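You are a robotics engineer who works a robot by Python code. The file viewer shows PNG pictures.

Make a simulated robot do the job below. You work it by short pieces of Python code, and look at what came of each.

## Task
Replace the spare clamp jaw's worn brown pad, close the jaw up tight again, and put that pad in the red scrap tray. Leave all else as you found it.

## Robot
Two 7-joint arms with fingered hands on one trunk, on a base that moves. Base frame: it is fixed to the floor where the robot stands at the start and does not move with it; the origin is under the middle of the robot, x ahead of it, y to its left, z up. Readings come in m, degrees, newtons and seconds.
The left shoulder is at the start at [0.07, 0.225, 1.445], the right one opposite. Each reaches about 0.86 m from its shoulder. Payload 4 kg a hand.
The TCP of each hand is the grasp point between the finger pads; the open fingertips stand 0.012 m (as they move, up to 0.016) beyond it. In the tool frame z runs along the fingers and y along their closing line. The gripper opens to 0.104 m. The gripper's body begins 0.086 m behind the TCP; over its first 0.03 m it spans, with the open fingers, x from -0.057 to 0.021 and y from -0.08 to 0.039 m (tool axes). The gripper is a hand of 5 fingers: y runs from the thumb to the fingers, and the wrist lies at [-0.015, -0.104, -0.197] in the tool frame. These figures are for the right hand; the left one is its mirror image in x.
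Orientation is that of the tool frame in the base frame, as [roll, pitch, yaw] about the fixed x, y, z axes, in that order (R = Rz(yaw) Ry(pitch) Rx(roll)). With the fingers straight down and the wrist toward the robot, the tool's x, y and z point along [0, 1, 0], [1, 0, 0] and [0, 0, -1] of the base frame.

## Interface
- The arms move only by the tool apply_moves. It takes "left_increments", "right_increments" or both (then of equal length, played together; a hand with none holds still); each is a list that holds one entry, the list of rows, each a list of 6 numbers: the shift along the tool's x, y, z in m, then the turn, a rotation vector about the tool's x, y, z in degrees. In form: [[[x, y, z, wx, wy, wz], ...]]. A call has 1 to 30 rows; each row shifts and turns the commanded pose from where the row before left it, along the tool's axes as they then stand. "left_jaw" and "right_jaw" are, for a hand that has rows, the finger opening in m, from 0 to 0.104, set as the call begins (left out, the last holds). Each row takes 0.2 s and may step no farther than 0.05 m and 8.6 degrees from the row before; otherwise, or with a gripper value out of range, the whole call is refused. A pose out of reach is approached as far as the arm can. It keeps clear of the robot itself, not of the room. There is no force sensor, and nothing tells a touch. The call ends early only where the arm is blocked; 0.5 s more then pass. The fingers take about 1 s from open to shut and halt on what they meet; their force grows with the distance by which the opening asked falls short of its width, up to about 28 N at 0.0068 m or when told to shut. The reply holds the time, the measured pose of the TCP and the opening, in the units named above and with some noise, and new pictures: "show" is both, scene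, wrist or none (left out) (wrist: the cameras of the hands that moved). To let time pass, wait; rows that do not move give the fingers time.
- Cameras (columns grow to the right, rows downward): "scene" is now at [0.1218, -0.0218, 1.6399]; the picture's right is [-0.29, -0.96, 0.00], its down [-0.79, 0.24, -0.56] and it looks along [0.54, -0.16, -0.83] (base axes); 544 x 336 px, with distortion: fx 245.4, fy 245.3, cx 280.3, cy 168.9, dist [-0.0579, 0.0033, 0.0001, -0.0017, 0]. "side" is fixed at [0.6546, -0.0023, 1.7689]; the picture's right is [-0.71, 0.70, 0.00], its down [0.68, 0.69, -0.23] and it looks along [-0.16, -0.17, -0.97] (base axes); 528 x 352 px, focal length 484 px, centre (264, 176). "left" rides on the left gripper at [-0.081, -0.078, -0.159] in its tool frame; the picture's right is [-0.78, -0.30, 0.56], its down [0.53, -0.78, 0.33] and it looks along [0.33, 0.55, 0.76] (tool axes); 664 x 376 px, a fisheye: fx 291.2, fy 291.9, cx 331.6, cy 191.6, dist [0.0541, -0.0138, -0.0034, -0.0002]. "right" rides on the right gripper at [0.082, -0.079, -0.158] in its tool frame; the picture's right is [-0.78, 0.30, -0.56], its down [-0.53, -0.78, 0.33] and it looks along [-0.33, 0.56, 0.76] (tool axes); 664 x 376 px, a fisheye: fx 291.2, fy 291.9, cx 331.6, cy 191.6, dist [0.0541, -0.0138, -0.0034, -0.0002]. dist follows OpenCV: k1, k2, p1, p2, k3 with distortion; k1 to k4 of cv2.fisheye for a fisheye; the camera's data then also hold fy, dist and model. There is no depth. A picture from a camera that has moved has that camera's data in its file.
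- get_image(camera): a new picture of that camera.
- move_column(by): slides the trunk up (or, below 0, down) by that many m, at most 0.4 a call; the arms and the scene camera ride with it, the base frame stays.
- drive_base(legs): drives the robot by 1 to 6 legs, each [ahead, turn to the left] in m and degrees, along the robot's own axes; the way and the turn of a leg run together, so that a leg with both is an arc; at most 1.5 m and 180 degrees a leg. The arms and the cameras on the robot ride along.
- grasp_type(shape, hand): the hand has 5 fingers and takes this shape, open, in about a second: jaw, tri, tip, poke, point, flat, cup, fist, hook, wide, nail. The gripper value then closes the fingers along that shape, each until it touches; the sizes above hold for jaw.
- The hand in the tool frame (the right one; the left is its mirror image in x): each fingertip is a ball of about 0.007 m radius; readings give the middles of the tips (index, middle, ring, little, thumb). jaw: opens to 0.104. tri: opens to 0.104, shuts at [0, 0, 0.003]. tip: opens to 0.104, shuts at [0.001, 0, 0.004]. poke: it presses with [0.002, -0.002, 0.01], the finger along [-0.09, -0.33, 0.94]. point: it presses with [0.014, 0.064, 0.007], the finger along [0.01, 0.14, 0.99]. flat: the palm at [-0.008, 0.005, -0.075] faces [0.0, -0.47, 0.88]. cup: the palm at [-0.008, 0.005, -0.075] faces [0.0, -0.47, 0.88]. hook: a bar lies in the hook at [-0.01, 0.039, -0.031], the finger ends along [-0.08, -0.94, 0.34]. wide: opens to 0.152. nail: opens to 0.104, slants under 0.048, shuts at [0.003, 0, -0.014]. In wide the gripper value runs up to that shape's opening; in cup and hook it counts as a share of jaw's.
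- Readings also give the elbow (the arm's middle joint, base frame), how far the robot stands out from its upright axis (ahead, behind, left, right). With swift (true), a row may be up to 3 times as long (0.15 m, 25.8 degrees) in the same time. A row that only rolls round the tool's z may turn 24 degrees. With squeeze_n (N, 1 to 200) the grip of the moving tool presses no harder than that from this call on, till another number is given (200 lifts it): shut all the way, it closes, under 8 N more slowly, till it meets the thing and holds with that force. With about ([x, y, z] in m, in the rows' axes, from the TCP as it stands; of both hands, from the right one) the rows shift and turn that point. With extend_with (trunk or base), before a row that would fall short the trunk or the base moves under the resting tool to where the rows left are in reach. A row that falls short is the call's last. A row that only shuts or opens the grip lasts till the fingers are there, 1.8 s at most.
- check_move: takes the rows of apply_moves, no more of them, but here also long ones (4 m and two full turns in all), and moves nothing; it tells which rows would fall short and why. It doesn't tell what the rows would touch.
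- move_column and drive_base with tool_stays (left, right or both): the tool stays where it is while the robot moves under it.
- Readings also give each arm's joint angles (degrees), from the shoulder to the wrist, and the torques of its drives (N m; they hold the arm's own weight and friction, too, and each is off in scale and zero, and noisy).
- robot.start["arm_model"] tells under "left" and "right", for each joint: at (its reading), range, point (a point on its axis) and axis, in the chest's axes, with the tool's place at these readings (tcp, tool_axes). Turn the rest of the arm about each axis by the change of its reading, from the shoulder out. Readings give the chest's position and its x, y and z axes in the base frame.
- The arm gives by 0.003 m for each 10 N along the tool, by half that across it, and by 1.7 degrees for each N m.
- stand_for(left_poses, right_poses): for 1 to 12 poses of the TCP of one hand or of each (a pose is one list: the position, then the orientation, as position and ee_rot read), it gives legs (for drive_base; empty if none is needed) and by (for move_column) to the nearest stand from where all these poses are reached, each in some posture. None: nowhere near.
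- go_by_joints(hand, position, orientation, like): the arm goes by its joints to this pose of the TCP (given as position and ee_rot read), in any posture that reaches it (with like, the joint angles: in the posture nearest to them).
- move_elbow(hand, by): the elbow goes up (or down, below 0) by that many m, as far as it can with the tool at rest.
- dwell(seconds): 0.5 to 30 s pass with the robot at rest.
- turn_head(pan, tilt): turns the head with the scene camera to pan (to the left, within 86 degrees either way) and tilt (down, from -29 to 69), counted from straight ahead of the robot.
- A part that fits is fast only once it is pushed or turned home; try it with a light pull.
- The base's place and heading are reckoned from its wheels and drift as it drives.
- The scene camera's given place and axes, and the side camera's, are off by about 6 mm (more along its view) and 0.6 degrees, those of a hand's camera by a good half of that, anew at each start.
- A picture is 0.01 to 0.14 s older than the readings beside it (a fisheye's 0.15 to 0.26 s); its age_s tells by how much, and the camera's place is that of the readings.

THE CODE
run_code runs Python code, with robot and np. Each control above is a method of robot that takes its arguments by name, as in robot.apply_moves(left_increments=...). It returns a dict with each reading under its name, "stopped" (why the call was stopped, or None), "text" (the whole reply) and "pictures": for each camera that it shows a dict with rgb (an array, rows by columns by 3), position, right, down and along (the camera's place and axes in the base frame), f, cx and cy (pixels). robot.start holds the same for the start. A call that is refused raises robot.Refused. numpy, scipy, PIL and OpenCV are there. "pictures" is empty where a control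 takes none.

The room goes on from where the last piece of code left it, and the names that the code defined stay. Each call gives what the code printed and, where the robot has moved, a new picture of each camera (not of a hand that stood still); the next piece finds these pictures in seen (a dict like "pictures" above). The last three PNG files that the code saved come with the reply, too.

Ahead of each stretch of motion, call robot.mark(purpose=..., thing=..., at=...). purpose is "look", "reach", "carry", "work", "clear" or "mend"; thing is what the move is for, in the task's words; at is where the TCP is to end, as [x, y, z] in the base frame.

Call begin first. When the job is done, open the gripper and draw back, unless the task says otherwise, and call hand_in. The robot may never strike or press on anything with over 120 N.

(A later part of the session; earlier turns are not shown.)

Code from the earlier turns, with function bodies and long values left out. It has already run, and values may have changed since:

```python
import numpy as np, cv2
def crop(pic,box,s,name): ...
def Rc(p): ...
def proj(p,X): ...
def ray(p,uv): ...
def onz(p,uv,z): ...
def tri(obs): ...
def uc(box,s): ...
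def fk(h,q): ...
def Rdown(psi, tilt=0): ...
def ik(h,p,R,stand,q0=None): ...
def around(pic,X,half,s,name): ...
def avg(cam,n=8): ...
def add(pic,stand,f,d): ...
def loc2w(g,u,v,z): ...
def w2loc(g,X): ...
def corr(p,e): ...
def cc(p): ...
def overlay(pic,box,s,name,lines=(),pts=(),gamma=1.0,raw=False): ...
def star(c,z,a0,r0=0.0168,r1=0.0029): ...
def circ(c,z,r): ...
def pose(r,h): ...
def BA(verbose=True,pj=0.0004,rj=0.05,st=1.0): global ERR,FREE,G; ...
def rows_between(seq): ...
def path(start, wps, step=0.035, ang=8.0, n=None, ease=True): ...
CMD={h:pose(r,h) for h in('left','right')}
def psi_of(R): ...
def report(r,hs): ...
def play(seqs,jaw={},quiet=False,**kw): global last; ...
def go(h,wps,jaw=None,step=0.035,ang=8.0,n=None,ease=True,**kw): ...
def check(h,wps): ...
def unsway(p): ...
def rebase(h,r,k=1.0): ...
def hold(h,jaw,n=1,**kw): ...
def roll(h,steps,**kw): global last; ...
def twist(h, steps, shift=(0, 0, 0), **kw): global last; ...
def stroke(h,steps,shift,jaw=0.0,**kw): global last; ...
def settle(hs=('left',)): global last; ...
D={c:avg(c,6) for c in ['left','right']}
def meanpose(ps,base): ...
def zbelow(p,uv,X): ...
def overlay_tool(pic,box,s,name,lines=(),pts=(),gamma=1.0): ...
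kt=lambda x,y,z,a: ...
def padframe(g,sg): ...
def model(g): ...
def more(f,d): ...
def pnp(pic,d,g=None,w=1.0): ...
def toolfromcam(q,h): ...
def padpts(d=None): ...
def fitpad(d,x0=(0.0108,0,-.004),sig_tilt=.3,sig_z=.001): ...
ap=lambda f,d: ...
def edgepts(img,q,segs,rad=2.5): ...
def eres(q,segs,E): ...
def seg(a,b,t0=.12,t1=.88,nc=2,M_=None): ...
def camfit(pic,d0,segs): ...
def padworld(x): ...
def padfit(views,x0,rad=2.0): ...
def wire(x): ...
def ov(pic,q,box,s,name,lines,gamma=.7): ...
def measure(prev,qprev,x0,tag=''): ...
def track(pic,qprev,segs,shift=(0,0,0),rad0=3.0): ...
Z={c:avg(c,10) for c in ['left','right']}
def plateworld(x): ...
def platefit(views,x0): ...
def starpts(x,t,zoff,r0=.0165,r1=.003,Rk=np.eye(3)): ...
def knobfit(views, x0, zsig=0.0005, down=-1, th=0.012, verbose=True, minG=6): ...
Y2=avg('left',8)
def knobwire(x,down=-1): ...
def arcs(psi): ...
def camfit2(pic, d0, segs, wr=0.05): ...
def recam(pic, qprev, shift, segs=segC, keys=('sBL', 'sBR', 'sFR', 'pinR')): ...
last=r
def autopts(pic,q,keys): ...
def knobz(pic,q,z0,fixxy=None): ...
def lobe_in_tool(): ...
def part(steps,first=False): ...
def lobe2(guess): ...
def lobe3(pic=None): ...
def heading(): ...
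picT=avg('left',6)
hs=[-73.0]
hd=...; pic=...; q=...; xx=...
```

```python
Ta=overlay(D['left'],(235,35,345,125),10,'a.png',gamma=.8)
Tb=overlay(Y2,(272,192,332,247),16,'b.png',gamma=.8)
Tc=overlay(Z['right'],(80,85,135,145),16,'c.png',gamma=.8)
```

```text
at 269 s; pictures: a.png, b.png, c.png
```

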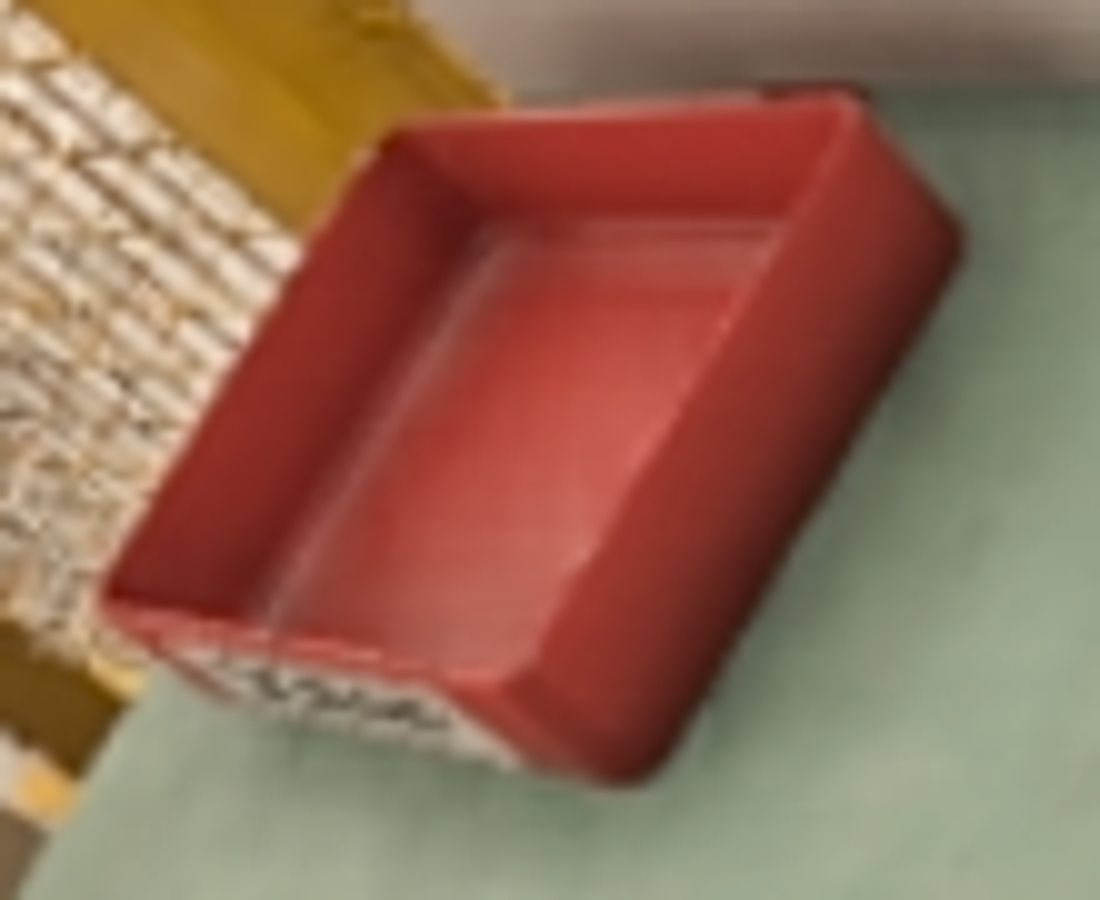

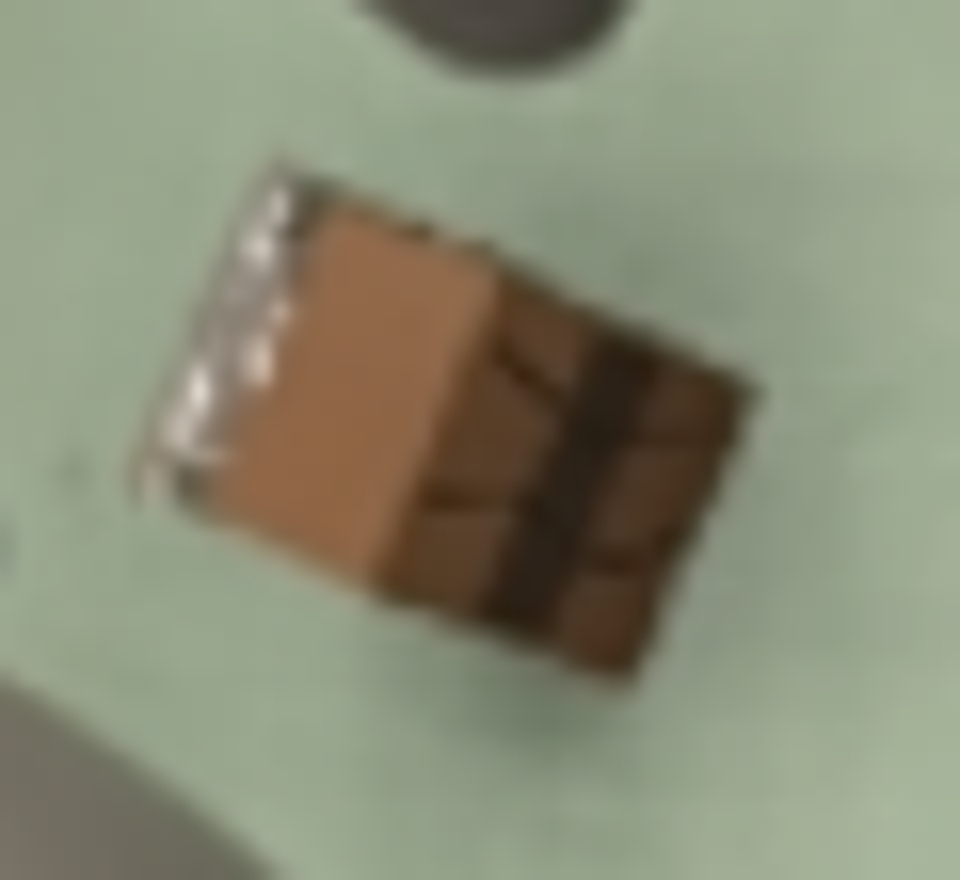

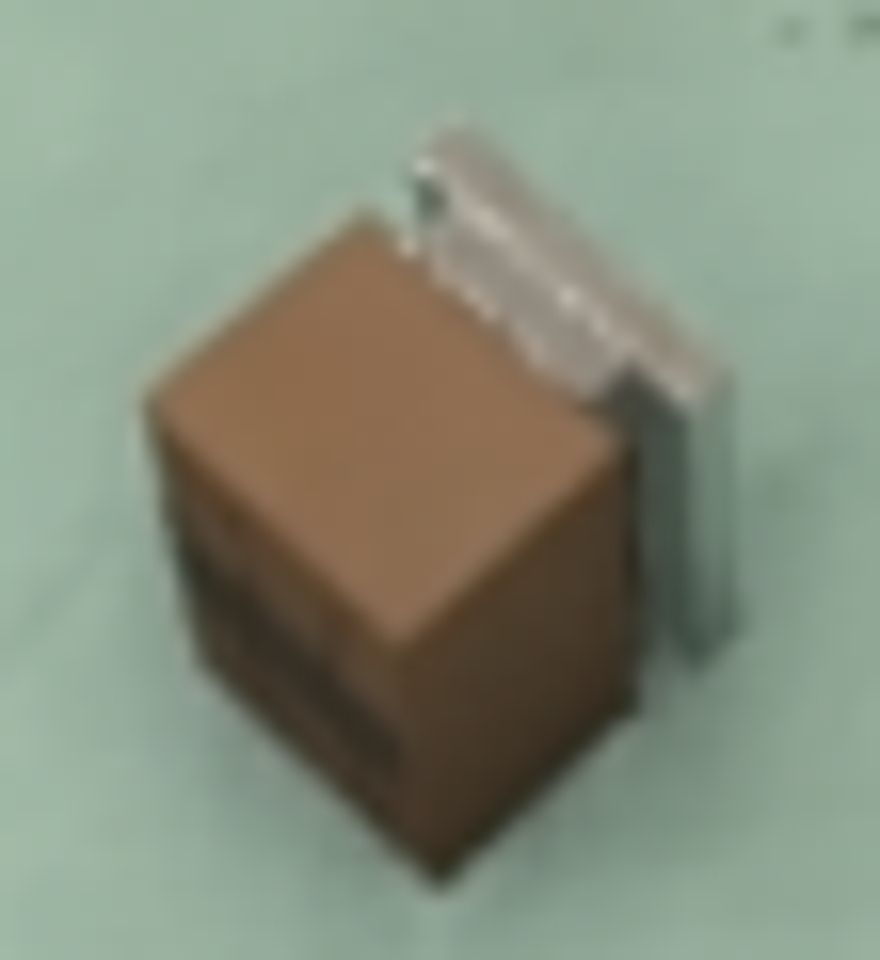

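```python
print(CMD['left'][0], psi_of(CMD['left'][1]), CMD['right'][0])
print(last['text'][:3000])
from PIL import Image
ps = robot.get_image(camera='side'); pc = robot.get_image(camera='scene')
s = ps['pictures']['side']; c = pc['pictures']['scene']
Image.fromarray(s['rgb']).resize((1056,704),Image.LANCZOS).save('s.png')
Image.fromarray(c['rgb']).resize((1088,672),Image.LANCZOS).save('c.png')
```

```text
[ 0.70125648 -0.061569    0.9742    ] -96.00000000000003 [ 0.6503 -0.2699  1.0665]
time_s: 269.2
left_position: [0.7055, -0.062, 0.9754]
left_ee_rot: [179.8, -0.5, -4.9]
left_gripper_width: 0.0165
left_shape: tri
left_fingertips: [[-0.0106, 0.0162, 0.0038], [0.0097, 0.0156, 0.0039], [0.0247, -0.004, -0.0648], [0.0372, -0.0052, -0.0715], [-0.0091, -0.0196, 0.0034]]
left_joint angles: [67.1, 12.7, -105.3, 69.8, 106.4, -35.3, -53.2]
left_joint torques: [13.56, -4.48, 4.28, 4.41, 0.47, -0.72, -0.22]
left_elbow: [0.5859, 0.2788, 1.3128]
right_position: [0.6517, -0.2696, 1.0664]
right_ee_rot: [179.8, -1.4, 89.8]
right_gripper_width: 0.0722
right_shape: tri
right_fingertips: [[0.0095, 0.0417, 0.0036], [-0.0086, 0.0428, 0.0038], [-0.0255, -0.0073, -0.0545], [-0.0357, -0.0092, -0.0617], [0.001, -0.0422, 0.0026]]
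right_joint angles: [-7.5, 34.2, -5.7, 127.2, 20.4, -76.1, 25.5]
right_joint torques: [5.48, 6.56, 3.68, 6.19, -0.34, 0.71, 0.02]
right_elbow: [0.2735, -0.4035, 1.1729]
left joints allow a turn about the tool's z of: [60.0, -10.0]
trunk travel left (down, up): [-0.939, 0.001]
robot x, y, heading: [0.2213, 0.0042, 0.1]
stands out: [0.565, 0.27, 0.355, 0.484]
chest position: [0.2208, 0.0022, 1.4442]
chest axes: [[1.0, 0.0013, -0.0009], [-0.0013, 1.0, -0.0001], [0.0009, 0.0001, 1.0]]
head pan, tilt: [-16.9, 55.6]
at 269 s; pictures: s.png, c.png
```

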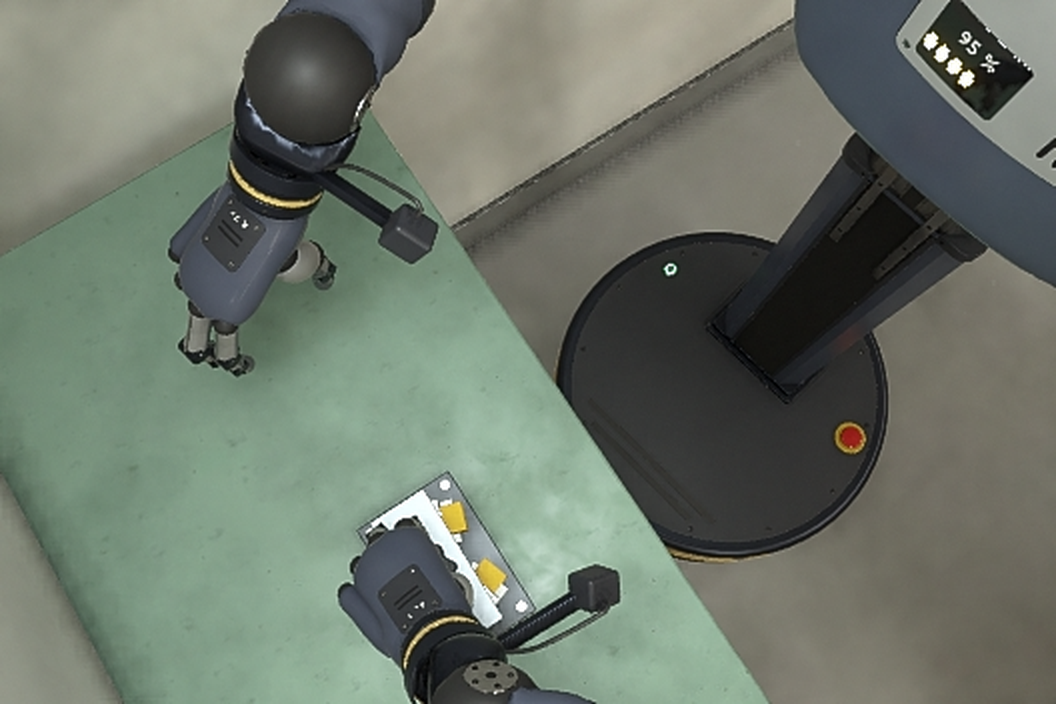

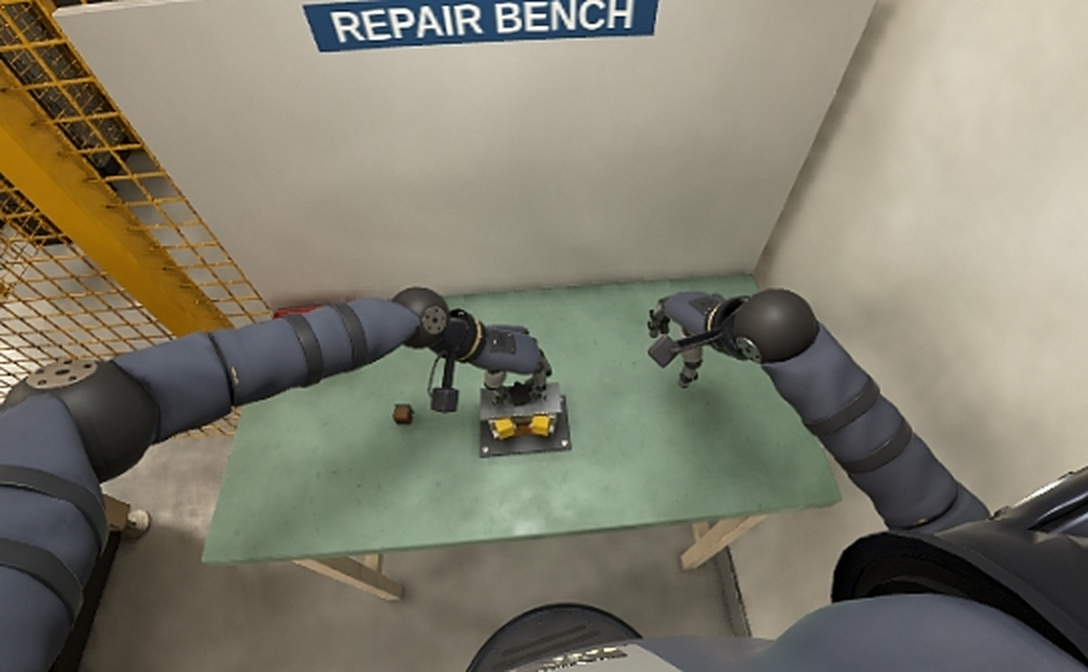

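```python
print(type(Y2), list(Y2.keys())[:12] if isinstance(Y2,dict) else '')
pb = Y2['left'] if 'left' in Y2 else Y2
for nm,pic,T,pts in (('Y2',pb,Tb,[(500,268),(368,592),(277,160),(130,495)]),('Z',Z['right'],Tc,[(143,402),(400,648),(460,120),(735,375)])):
    P=np.array([onz(cc(pic),T(*u),0.889) for u in pts]); print(nm,P.round(4),'centre',P.mean(0).round(4))
    d=P[2:].mean(0)-P[:2].mean(0); print(np.linalg.norm(d),np.degrees(np.arctan2(d[1],d[0])), np.linalg.norm(P[0]-P[1]), np.linalg.norm(P[2]-P[3]))
for z in (0.895,0.90,0.905):
    P=np.array([onz(cc(D['left']),Ta(*u),z) for u in [(100,603),(505,690),(860,88),(395,128)]]); print(z,P.round(3),P.mean(0).round(3))
print([onz(cc(D['left']),Ta(*u),0.86).round(3) for u in [(635,788),(968,240)]])
sc=avg('scene',10); L=avg('left',6); Rr=avg('right',6)
print(list(ERR.keys()))
Ts=around(sc,np.array([0.7715,0.132,0.875]),20,20,'a.png')
Tr=around(Rr,np.array([0.7715,0.132,0.875]),40,10,'b.png')
Image.fromarray(L['rgb']).resize((1328,752),Image.LANCZOS).save('l.png')
```

```text
<class 'dict'> ['position', 'right', 'down', 'along', 'f', 'cx', 'cy', 'fy', 'dist', 'model', 'age_s', 'rgb']
Y2 [[0.7561 0.1251 0.889 ]
 [0.7624 0.1476 0.889 ]
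 [0.7789 0.1171 0.889 ]
 [0.7866 0.1415 0.889 ]] centre [0.771  0.1328 0.889 ]
0.024535040267705793 -16.665573136261965 0.023266113639927657 0.02564495595307726
Z [[0.7631 0.1497 0.889 ]
 [0.756  0.1273 0.889 ]
 [0.7883 0.1431 0.889 ]
 [0.7805 0.1187 0.889 ]] centre [0.772  0.1347 0.889 ]
0.025974814951716975 -17.12246924292651 0.023535418752041723 0.02560679957471044
0.895 [[0.925 0.373 0.895]
 [0.895 0.222 0.895]
 [1.027 0.203 0.895]
 [1.049 0.352 0.895]] [0.974 0.287 0.895]
0.9 [[0.921 0.363 0.9  ]
 [0.892 0.215 0.9  ]
 [1.021 0.196 0.9  ]
 [1.043 0.343 0.9  ]] [0.969 0.279 0.9  ]
0.905 [[0.917 0.353 0.905]
 [0.889 0.208 0.905]
 [1.015 0.189 0.905]
 [1.036 0.333 0.905]] [0.964 0.271 0.905]
[array([0.896, 0.222, 0.86 ]), array([1.018, 0.198, 0.86 ])]
['left', 'right', 'scene', 'side']
a.png box (181, 186, 221, 226) scale 20
b.png box (21, 11, 101, 91) scale 10
at 269 s; pictures: a.png, b.png, l.png
```

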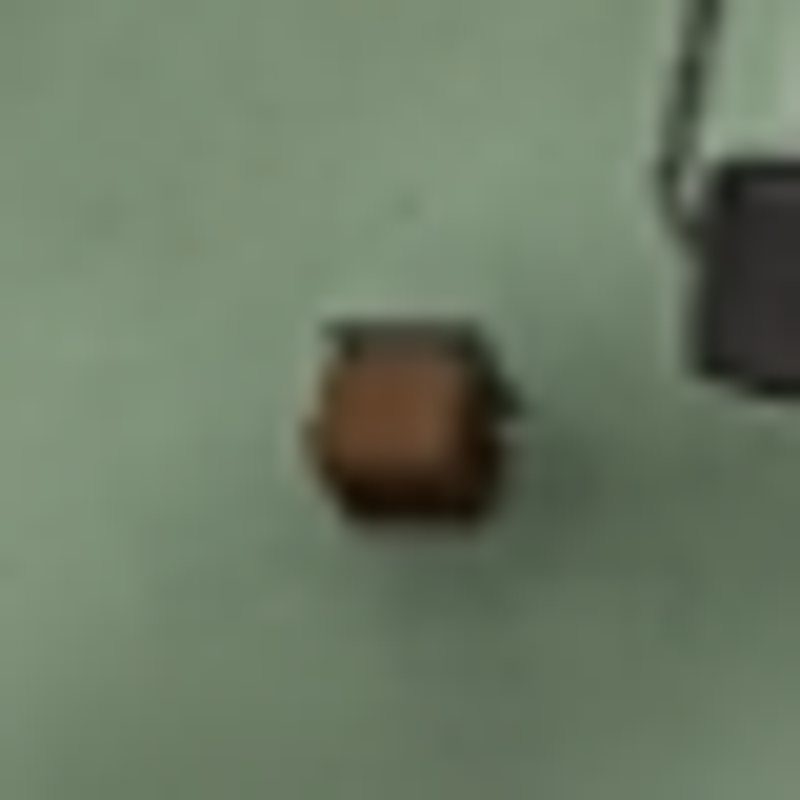

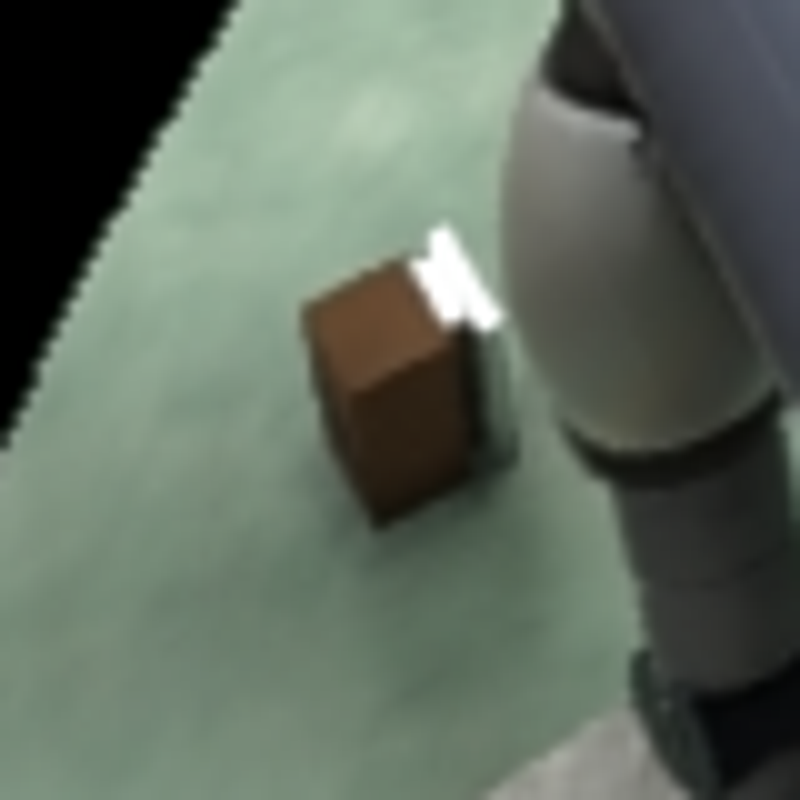

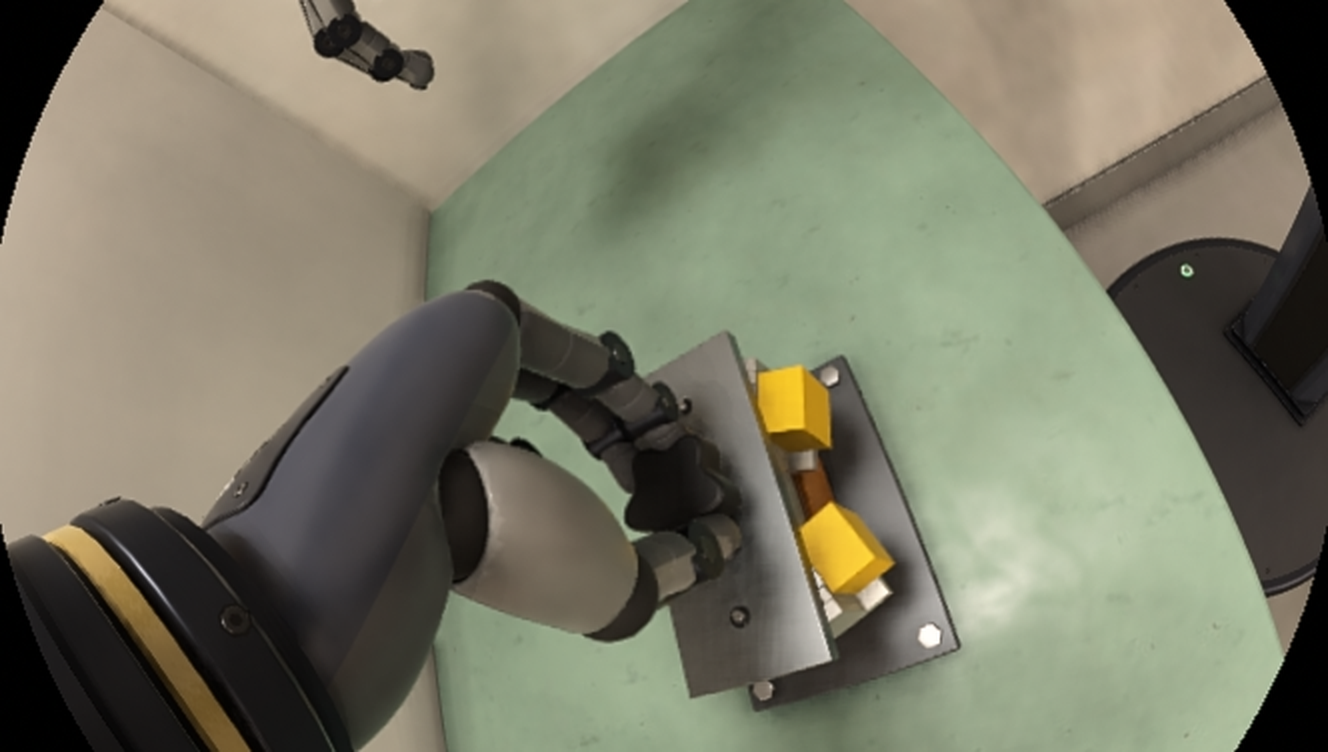

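```python
Pb=np.array([0.7715,0.1337,0.884])
p0,R0=CMD['left']
print('right view', [onz(cc(Rr),Tr(*u),0.889).round(4) for u in [(303,308),(350,398),(440,225),(503,322)]])
wps=[(p0+[0,0,0.04],R0),((0.735,0.03,1.02),Rdown(-60)),((Pb[0],Pb[1],1.00),Rdown(-17))]
check('left',wps)
check('left',wps+[(Pb,Rdown(-17))])
for dz in (0,-0.04,-0.06,-0.08,-0.1):
    for nm,p,R in (('pad',Pb,Rdown(-17)),('hover',[0.955,0.275,0.95],Rdown(-11)),('tray',[0.955,0.275,0.888],Rdown(-11)),('tray psi5',[0.955,0.275,0.888],Rdown(5))):
        print(dz,nm,ik('left',np.array(p),R,(0.2213,0.0042,0.1,dz)))
print(robot.stand_for(left_poses=[[0.7715,0.1337,0.884,180,0,73],[0.96,0.275,0.888,180,0,79],[0.96,0.275,0.96,180,0,79]])['text'])
```

```text
array([[0.29082937, 0.15932159, 1.4449    ],
       [0.29070719, 0.22932148, 1.4449    ],
       [0.3707554 , 0.24140377, 1.38786007],
       [0.56660506, 0.25440018, 1.26437561],
       [0.64477907, 0.27226224, 1.20274517],
       [0.82575342, 0.27797876, 1.09485848],
       [0.85986033, 0.28116891, 1.05185428]]))
-0.04 pad (array([ 23.53841355,  24.85348523, -46.52302372,  83.06095419,
        18.12112253, -49.80395767,  26.74138297]), np.float64(0.00022019044276321608), array([[0.29082937, 0.15932159, 1.4049    ],
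       [0.29070719, 0.22932148, 1.4049    ],
       [0.32652066, 0.27102098, 1.32252405],
       [0.42523233, 0.35505071, 1.13024971],
       [0.50909598, 0.30532591, 1.10336341],
       [0.67607036, 0.17862065, 1.08124412],
       [0.70774784, 0.1689284 , 1.03736454]]))
-0.04 hover (array([ 51.73250104,  15.27421738, -29.18863718,  32.31125641,
        40.53570771, -43.25765124, -13.5775006 ]), np.float64(0.0013682244744109462), array([[0.29082937, 0.15932159, 1.4049    ],
       [0.29070719, 0.22932148, 1.4049    ],
       [0.36566635, 0.25555604, 1.34573816],
       [0.55345809, 0.30727418, 1.21990531],
       [0.64817789, 0.31530513, 1.18537701],
       [0.85539328, 0.30966267, 1.14724731],
       [0.88791351, 0.30337113, 1.10336484]]))
-0.04 tray (array([ 57.76208155,   9.31881729, -44.51484063,   7.17711227,
        67.30472176, -27.6598583 , -30.57353946]), np.float64(11.523213586652094), array([[0.29082937, 0.15932159, 1.4049    ],
       [0.29070719, 0.22932148, 1.4049    ],
       [0.37333841, 0.24551696, 1.35277478],
       [0.57570961, 0.26936545, 1.24208802],
       [0.65634161, 0.2909422 , 1.18497879],
       [0.84340967, 0.30696036, 1.08920358],
       [0.87656098, 0.30104605, 1.0457429 ]]))
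-0.04 tray psi5 (array([ 57.70237198,   6.97732114, -45.76673359,   7.17853246,
        42.94476351, -25.52377548,   6.02515915]), np.float64(4.422960599956707), array([[0.29082937, 0.15932159, 1.4049    ],
       [0.29070719, 0.22932148, 1.4049    ],
       [0.37377645, 0.24151184, 1.35238197],
       [0.57656359, 0.25562726, 1.240791  ],
       [0.65786419, 0.27326676, 1.18327926],
       [0.84508219, 0.28032466, 1.08672081],
       [0.87831537, 0.28328092, 1.04302142]]))
-0.06 pad (array([ 23.89118581,  25.80174857, -45.73038682,  86.64413109,
        18.90103608, -53.08664639,  26.77244785]), np.float64(0.00019885557492615988), array([[0.29082937, 0.15932159, 1.3849    ],
       [0.29070719, 0.22932148, 1.3849    ],
       [0.32674038, 0.2725027 , 1.30338778],
       [0.42620257, 0.36026617, 1.11317933],
       [0.51044118, 0.30854146, 1.09180293],
       [0.67607038, 0.17862068, 1.0812441 ],
       [0.70774785, 0.16892841, 1.03736452]]))
-0.06 hover (array([ 51.10419341,  17.1861484 , -30.07682501,  38.18420244,
        39.74359152, -46.94696606, -10.11016409]), np.float64(0.0010405577681295388), array([[0.29082937, 0.15932159, 1.3849    ],
       [0.29070719, 0.22932148, 1.3849    ],
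       [0.36428821, 0.25872628, 1.32549931],
       [0.54920923, 0.31767408, 1.19859863],
       [0.64636308, 0.32266   , 1.17094344],
       [0.85539305, 0.30966582, 1.14724633],
       [0.88791383, 0.30337122, 1.1033647 ]]))
-0.06 tray (array([ 58.95773858,   8.83071786, -30.48054188,   7.19043952,
        53.25815437, -30.76473462, -30.55228747]), np.float64(2.7850546251463064), array([[0.29082937, 0.15932159, 1.3849    ],
       [0.29070719, 0.22932148, 1.3849    ],
       [0.37452367, 0.24468597, 1.33444229],
       [0.58035176, 0.27042247, 1.23077532],
       [0.6619525 , 0.28972725, 1.17423167],
       [0.85244799, 0.30899165, 1.0861165 ],
       [0.88512553, 0.30280264, 1.04233644]]))
-0.06 tray psi5 (array([ 53.21944363,  10.45389027, -34.1115196 ,  21.34303895,
        27.4896635 , -34.2103844 ,  11.52694559]), np.float64(0.0023281822091753266), array([[0.29082937, 0.15932159, 1.3849    ],
       [0.29070719, 0.22932148, 1.3849    ],
       [0.36867695, 0.2474415 , 1.32659363],
       [0.56219767, 0.27859986, 1.20268521],
       [0.65075127, 0.28715486, 1.1545852 ],
       [0.84968955, 0.28088676, 1.08524399],
       [0.88269103, 0.28378094, 1.04136523]]))
-0.08 pad (array([ 24.38651897,  26.61424579, -44.91800407,  89.96123073,
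        19.74886607, -56.31619286,  26.78794819]), np.float64(0.0001804220874390344), array([[0.29082937, 0.15932159, 1.3649    ],
       [0.29070719, 0.22932148, 1.3649    ],
       [0.32718524, 0.27376334, 1.28426798],
       [0.42790809, 0.36473728, 1.09624388],
       [0.51227168, 0.31125996, 1.08038512],
       [0.6760704 , 0.1786207 , 1.08124408],
       [0.70774786, 0.16892841, 1.0373645 ]]))
-0.08 hover (array([ 50.98719645,  18.68169236, -30.40329355,  42.80856429,
        39.18757047, -50.30961433,  -7.63772122]), np.float64(0.0008609095496202284), array([[0.29082937, 0.15932159, 1.3649    ],
       [0.29070719, 0.22932148, 1.3649    ],
       [0.36354363, 0.26118414, 1.30585023],
       [0.54693512, 0.32585375, 1.17951808],
       [0.64573157, 0.32836616, 1.15803579],
       [0.85539293, 0.30966808, 1.14724571],
       [0.887914  , 0.30337127, 1.10336462]]))
-0.08 tray (array([ 53.67801639,  12.28207226, -26.55334081,  22.84690028,
        41.73427313, -38.35432663, -19.86452677]), np.float64(0.00243216007729148), array([[0.29082937, 0.15932159, 1.3649    ],
       [0.29070719, 0.22932148, 1.3649    ],
       [0.36863343, 0.25053909, 1.30758887],
       [0.56263832, 0.29122731, 1.18725193],
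       [0.65285324, 0.3036643 , 1.14326181],
       [0.85539357, 0.30965702, 1.08524949],
       [0.88791246, 0.30337088, 1.04136525]]))
-0.08 tray psi5 (array([ 51.0557712 ,  13.58288236, -35.16985537,  31.22272146,
        26.31459999, -40.13808804,  15.45882873]), np.float64(0.001228127155151251), array([[0.29082937, 0.15932159, 1.3649    ],
       [0.29070719, 0.22932148, 1.3649    ],
       [0.36553425, 0.25272488, 1.30439841],
       [0.55256618, 0.29604206, 1.17433269],
       [0.64573947, 0.29930387, 1.13513272],
       [0.84969033, 0.28089056, 1.08524358],
       [0.88269211, 0.28378109, 1.0413648 ]]))
-0.1 pad (array([ 25.02297595,  27.29731551, -44.0866727 ,  93.03049291,
        20.65951061, -59.50554806,  26.79462908]), np.float64(0.00016441108359661284), array([[0.29082937, 0.15932159, 1.3449    ],
       [0.29070719, 0.22932148, 1.3449    ],
       [0.32785027, 0.27481678, 1.26516406],
       [0.43033123, 0.36851002, 1.07943943],
       [0.51457548, 0.31351315, 1.06910542],
       [0.67607041, 0.17862071, 1.08124407],
       [0.70774786, 0.16892841, 1.03736448]]))
-0.1 hover (array([ 51.20998282,  19.88753825, -30.43395022,  46.61169703,
        38.81290323, -53.46364321,  -5.77361761]), np.float64(0.0007460794502761347), array([[0.29082937, 0.15932159, 1.3449    ],
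       [0.29070719, 0.22932148, 1.3449    ],
       [0.36323241, 0.26315072, 1.28656539],
       [0.54601061, 0.33247055, 1.16182045],
       [0.64591436, 0.33293659, 1.14608633],
       [0.85539286, 0.3096698 , 1.14724529],
       [0.8879141 , 0.3033713 , 1.10336456]]))
-0.1 tray (array([ 51.83680983,  15.05130869, -29.04866916,  31.62322805,
        40.63040535, -42.86146187, -14.00692432]), np.float64(0.0014172400352141555), array([[0.29082937, 0.15932159, 1.3449    ],
       [0.29070719, 0.22932148, 1.3449    ],
       [0.36585387, 0.25518452, 1.28581252],
       [0.55403775, 0.30606722, 1.16022515],
       [0.64845167, 0.31444334, 1.1249492 ],
       [0.85539331, 0.30966228, 1.08524744],
       [0.88791346, 0.30337112, 1.04136486]]))
-0.1 tray psi5 (array([ 50.16534808,  15.64736441, -35.22262289,  37.77862451,
        25.78673752, -44.68865139,  17.39629764]), np.float64(0.0008978671139649475), array([[0.29082937, 0.15932159, 1.3449    ],
       [0.29070719, 0.22932148, 1.3449    ],
       [0.36388709, 0.25617453, 1.28381918],
       [0.5475545 , 0.30763106, 1.15193696],
       [0.64344925, 0.30723779, 1.11980316],
       [0.84969057, 0.28089242, 1.0852435 ],
       [0.88269244, 0.28378115, 1.04136467]]))
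legs: [[0.15, 0.0]]
by: -0.1
at 269 s; pictures: scene, side
```

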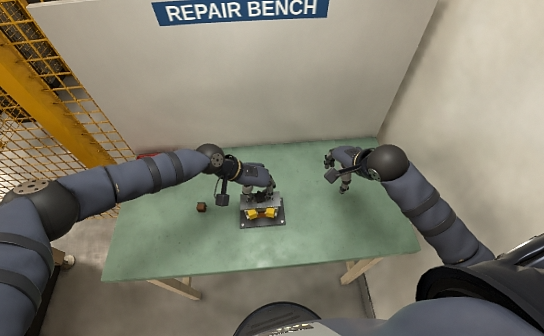

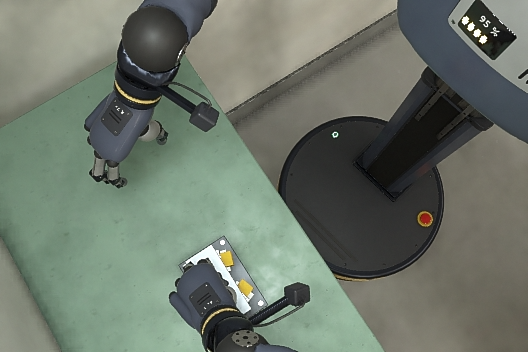

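```python
print('right view', [onz(cc(Rr),Tr(*u),0.889).round(4) for u in [(303,308),(350,398),(440,225),(503,322)]])
wps=[(p0+[0,0,0.04],R0),((0.735,0.03,1.03),Rdown(-60)),((Pb[0],Pb[1],1.03),Rdown(-17))]
check('left',wps)
for dz in (-0.08,-0.1,-0.12):
    for nm,p,R in (('pad',Pb,Rdown(-17)),('padup',Pb+[0,0,0.05],Rdown(-17)),('hover',[0.955,0.275,0.95],Rdown(0)),('tray',[0.96,0.275,0.888],Rdown(0)),('tray10',[0.96,0.275,0.888],Rdown(10))):
        q=ik('left',np.array(p),R,(0.2213,0.0042,0.1,dz)); print(dz,nm,q[0].round(0),round(q[1],3),q[2][3].round(2))
print([ (j['range']) for j in robot.start['arm_model']['left']['joints']] if 'joints' in robot.start['arm_model']['left'] else robot.start['arm_model']['left'])
```

```text
right view [array([0.7637, 0.1486, 0.889 ]), array([0.7565, 0.1263, 0.889 ]), array([0.7884, 0.1442, 0.889 ]), array([0.7811, 0.1183, 0.889 ])]
every row is in reach
left fingertips at the last pose, as now bent (base frame): [[0.783, 0.12, 1.026], [0.788, 0.14, 1.026], [0.774, 0.16, 1.095], [0.776, 0.172, 1.101], [0.75, 0.132, 1.027]]
-0.08 pad [ 24.  27. -45.  90.  20. -56.  27.] 0.0 [0.43 0.36 1.1 ]
-0.08 padup [ 26.  28. -43.  97.  22. -64.  27.] 0.0 [0.44 0.37 1.1 ]
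-0.08 hover [ 50.  19. -34.  47.  30. -51.  12.] 0.001 [0.54 0.33 1.18]
-0.08 tray [ 53.  12. -33.  25.  32. -37.   3.] 0.002 [0.56 0.29 1.18]
-0.08 tray10 [ 53.  12. -36.  28.  22. -40.  23.] 0.001 [0.56 0.29 1.18]
-0.1 pad [ 25.  27. -44.  93.  21. -60.  27.] 0.0 [0.43 0.37 1.08]
-0.1 padup [ 27.  28. -42. 100.  23. -67.  27.] 0.0 [0.44 0.38 1.09]
-0.1 hover [ 50.  20. -33.  50.  30. -55.  12.] 0.001 [0.54 0.33 1.16]
-0.1 tray [ 52.  15. -34.  33.  31. -42.   7.] 0.001 [0.55 0.3  1.16]
-0.1 tray10 [ 52.  14. -36.  35.  22. -45.  25.] 0.001 [0.55 0.3  1.16]
-0.12 pad [ 26.  28. -43.  96.  22. -63.  27.] 0.0 [0.43 0.37 1.06]
-0.12 padup [ 28.  29. -41. 102.  24. -70.  27.] 0.0 [0.44 0.38 1.07]
-0.12 hover [ 51.  21. -33.  53.  30. -58.  13.] 0.001 [0.54 0.34 1.14]
-0.12 tray [ 51.  17. -34.  39.  30. -46.   9.] 0.001 [0.55 0.31 1.14]
-0.12 tray10 [ 51.  16. -36.  41.  21. -49.  25.] 0.001 [0.55 0.31 1.14]
{'at': [24.3, 33.45, -35.47, 124.44, 18.12, -93.23, 45.44], 'range': [[-66.0, 170.0], [-23.0, 147.0], [-147.0, 147.0], [2.0, 144.0], [-164.0, 164.0], [-115.0, 115.0], [-172.0, 172.0]], 'point': [[0.0698, 0.155, 0.0001], [0.0698, 0.225, 0.0001], [0.1038, 0.2796, -0.0752], [0.2007, 0.3972, -0.25], [0.2684, 0.3303, -0.2158], [0.3794, 0.1805, -0.1175], [0.4125, 0.1805, -0.1614]], 'axis': [[0.0, -1.0, 0.0], [0.9113, 0.0, 0.4117], [-0.3435, -0.5512, 0.7604], [-0.3439, -0.6796, -0.648], [-0.5264, 0.711, -0.4663], [-0.5687, -0.7021, -0.4285], [-0.6014, -0.0005, 0.799]], 'slides': [False, False, False, False, False, False, False], 'tcp': [0.4837, 0.1655, -0.3148], 'tool_axes': [[-0.0007, 1.0, 0.0], [1.0, 0.0007, -0.0005], [-0.0005, 0.0, -1.0]]}
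at 269 s; pictures: scene, side
```

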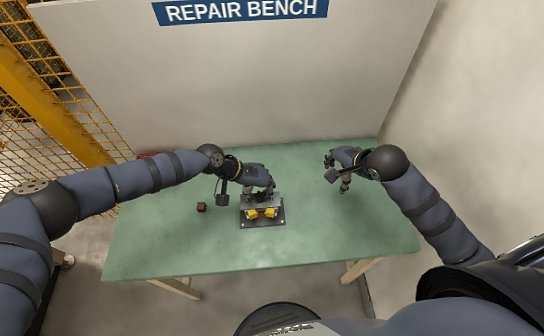

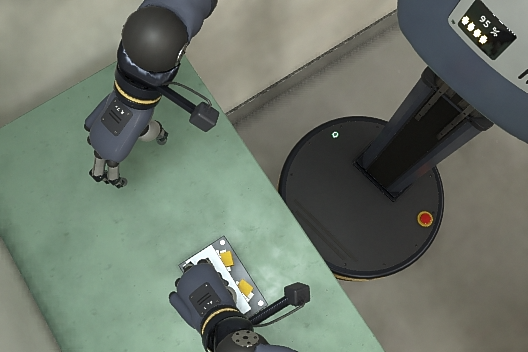

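```python
Pb=np.array([0.7718,0.134,0.883])
robot.mark(purpose='clear',thing='clamp jaw knob',at=[float(p0[0]),float(p0[1]),float(p0[2]+0.04)])
seq=[CMD['left']]*3+path(CMD['left'],[(p0+[0,0,0.04],R0)],step=0.02,ease=False)[1:]
r=play({'left':seq},{'left':0.052})
assert not r['stopped']
robot.mark(purpose='reach',thing='worn brown pad',at=[float(Pb[0]),float(Pb[1]),0.93])
r=go('left',[((0.735,0.03,1.03),Rdown(-58)),((Pb[0],Pb[1],1.03),Rdown(-17))],jaw=0.046)
print(r['left_elbow'],r['stands out'],r['chest position'],r['left_joint angles'])
```

```text
left t 271.5 pos [ 0.702  -0.0618  1.014 ] psi -96.1 err mm [ 0.7 -0.2 -0.2] rot [-0.1 -0.4 -0.1] w 0.0525 stop None
left t 274.1 pos [0.7713 0.1341 1.03  ] psi -17.0 err mm [-0.5  0.1  0. ] rot [-0.3 -0.2  0. ] w 0.0444 stop None
[0.5321, 0.4286, 1.3453] [0.62, 0.27, 0.499, 0.485] [0.2194, 0.0015, 1.4415] [69.0, 41.0, -101.0, 99.4, 32.5, -47.6, 67.0]
at 274 s; pictures: scene, left, side
```

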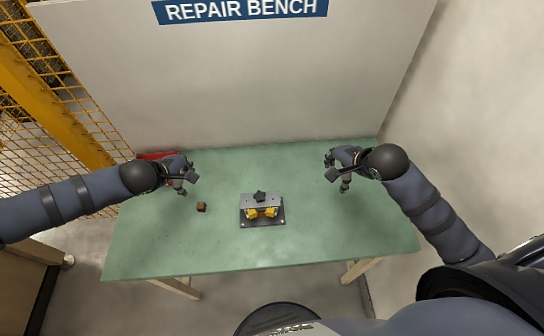

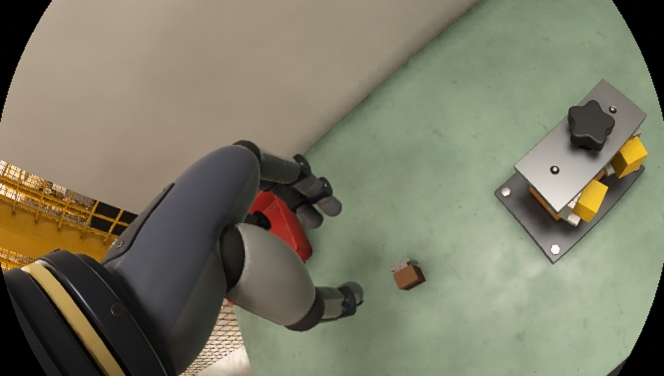

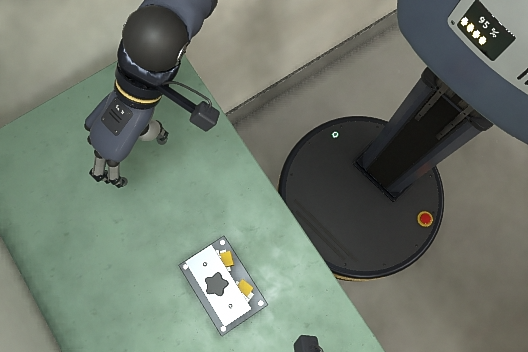

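```python
L2=avg('left',8); sc=avg('scene',8)
crop(L2,(480,60,664,280),5,'a.png')
Image.fromarray(sc['rgb']).resize((1632,1008),Image.LANCZOS).save('c.png')
Tl=around(L2,np.array([0.7715,0.134,0.88]),30,14,'b.png')
print('table left edge',[onz(cc(sc),np.array(u,float),0.86).round(3) for u in [(101,280),(137,153)]])
print('fence foot',[onz(cc(sc),np.array(u,float),0.0).round(3) for u in [(80,218),(115,218)]])
```

```text
b.png box (381, 239, 441, 299) scale 14
table left edge [array([0.614, 0.458, 0.86 ]), array([1.09 , 0.364, 0.86 ])]
fence foot [array([ 1.411,  1.19 , -0.   ]), array([ 1.34,  0.93, -0.  ])]
at 274 s; pictures: a.png, c.png, b.png
```

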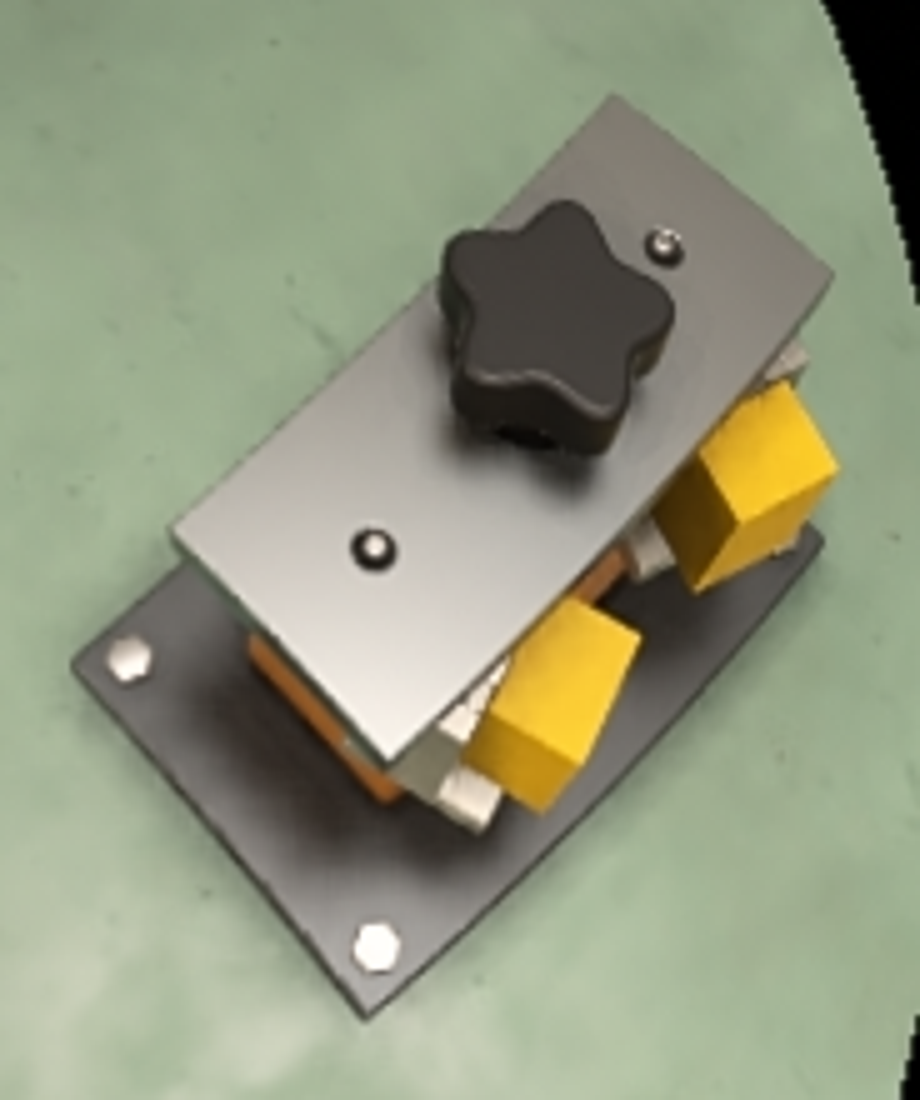

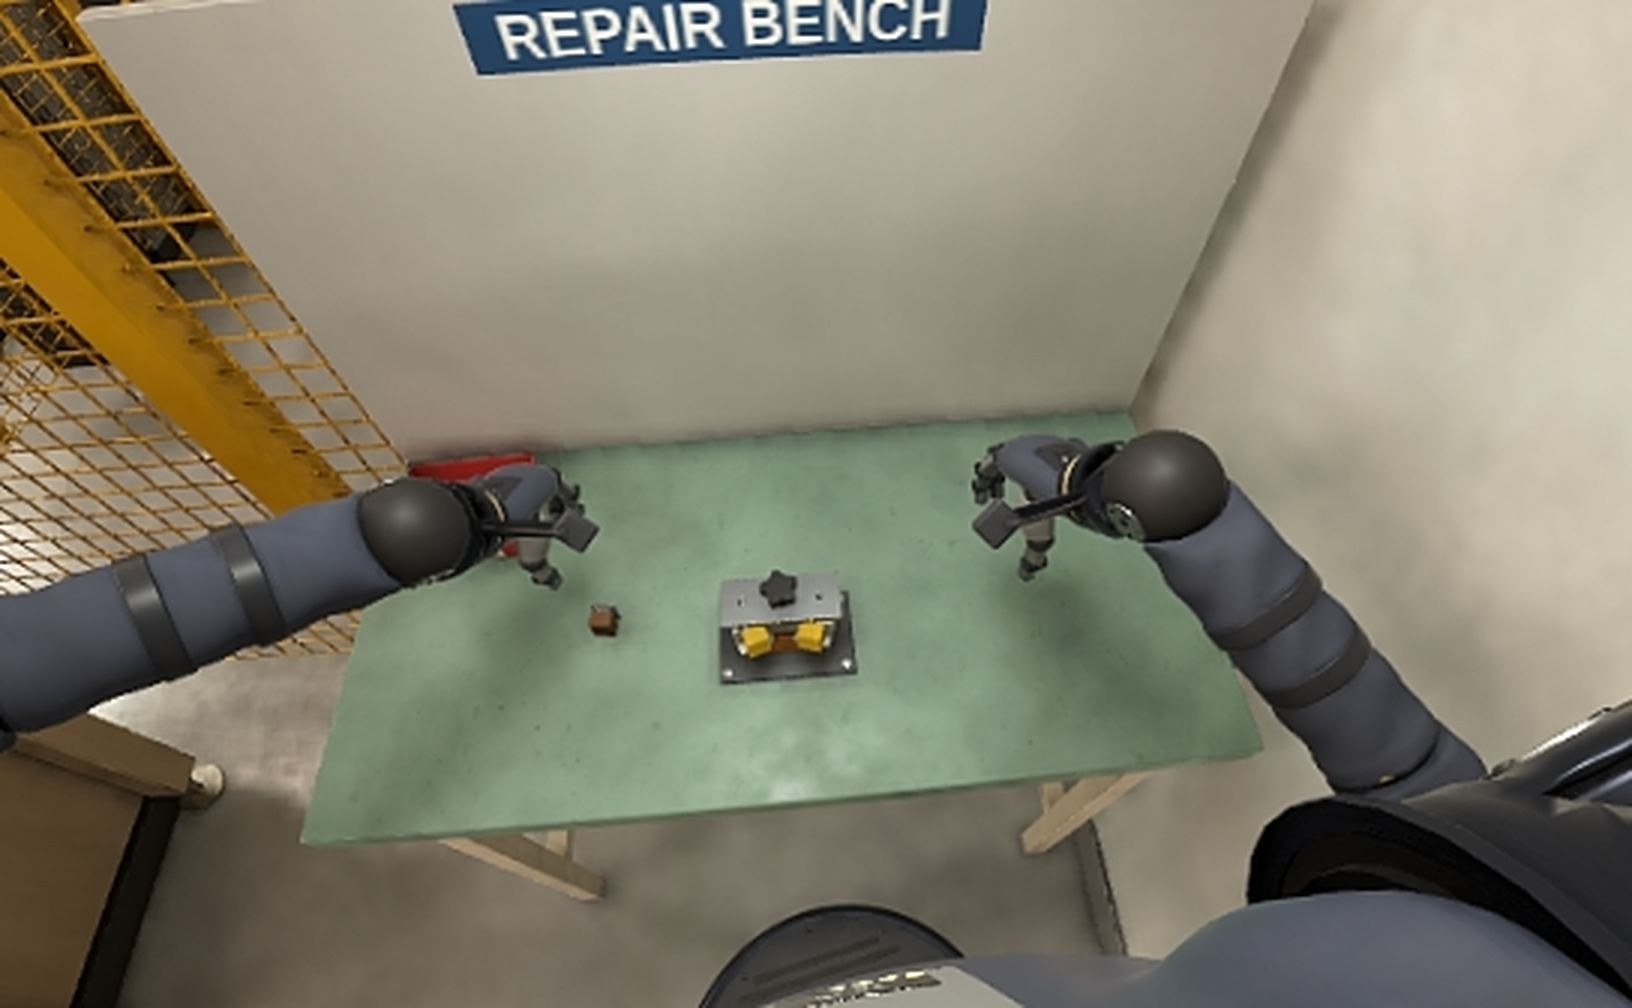

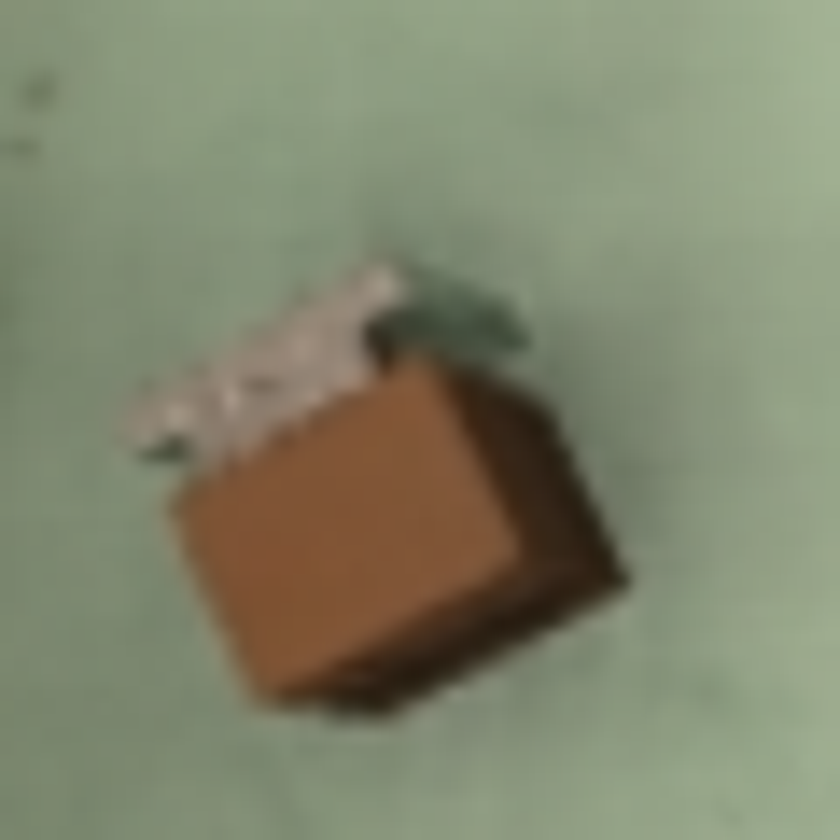

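```python
P=np.array([onz(cc(L2),Tl(*u),0.889) for u in [(255,703),(520,552),(388,255),(115,425)]]); print(P.round(4),P.mean(0).round(4))
assert np.linalg.norm(P.mean(0)[:2]-Pb[:2])<0.006
robot.mark(purpose='reach',thing='worn brown pad',at=[float(Pb[0]),float(Pb[1]),0.93])
r=robot.move_column(by=-0.10); last=r
print(r['stopped'],r['left_position'],r['right_position'],r['left_ee_rot'],r['chest position'],r['stands out'])
for h in ('left','right'):
    CMD[h]=(CMD[h][0]+[0,0,-0.10],CMD[h][1])
    print(h,(pose(r,h)[0]-CMD[h][0]).round(4))
```

```text
[[0.7651 0.1534 0.889 ]
 [0.7592 0.1308 0.889 ]
 [0.7831 0.1232 0.889 ]
 [0.7891 0.1478 0.889 ]] [0.7741 0.1388 0.889 ]
None [0.7718, 0.1346, 0.9308] [0.6508, -0.2696, 0.9676] [179.7, 0.1, 73.0] [0.2188, 0.0022, 1.3465] [0.619, 0.27, 0.498, 0.485]
left [0.     0.0006 0.0008]
right [0.0005 0.0003 0.0011]
at 276 s; pictures: scene, right, left, side
```

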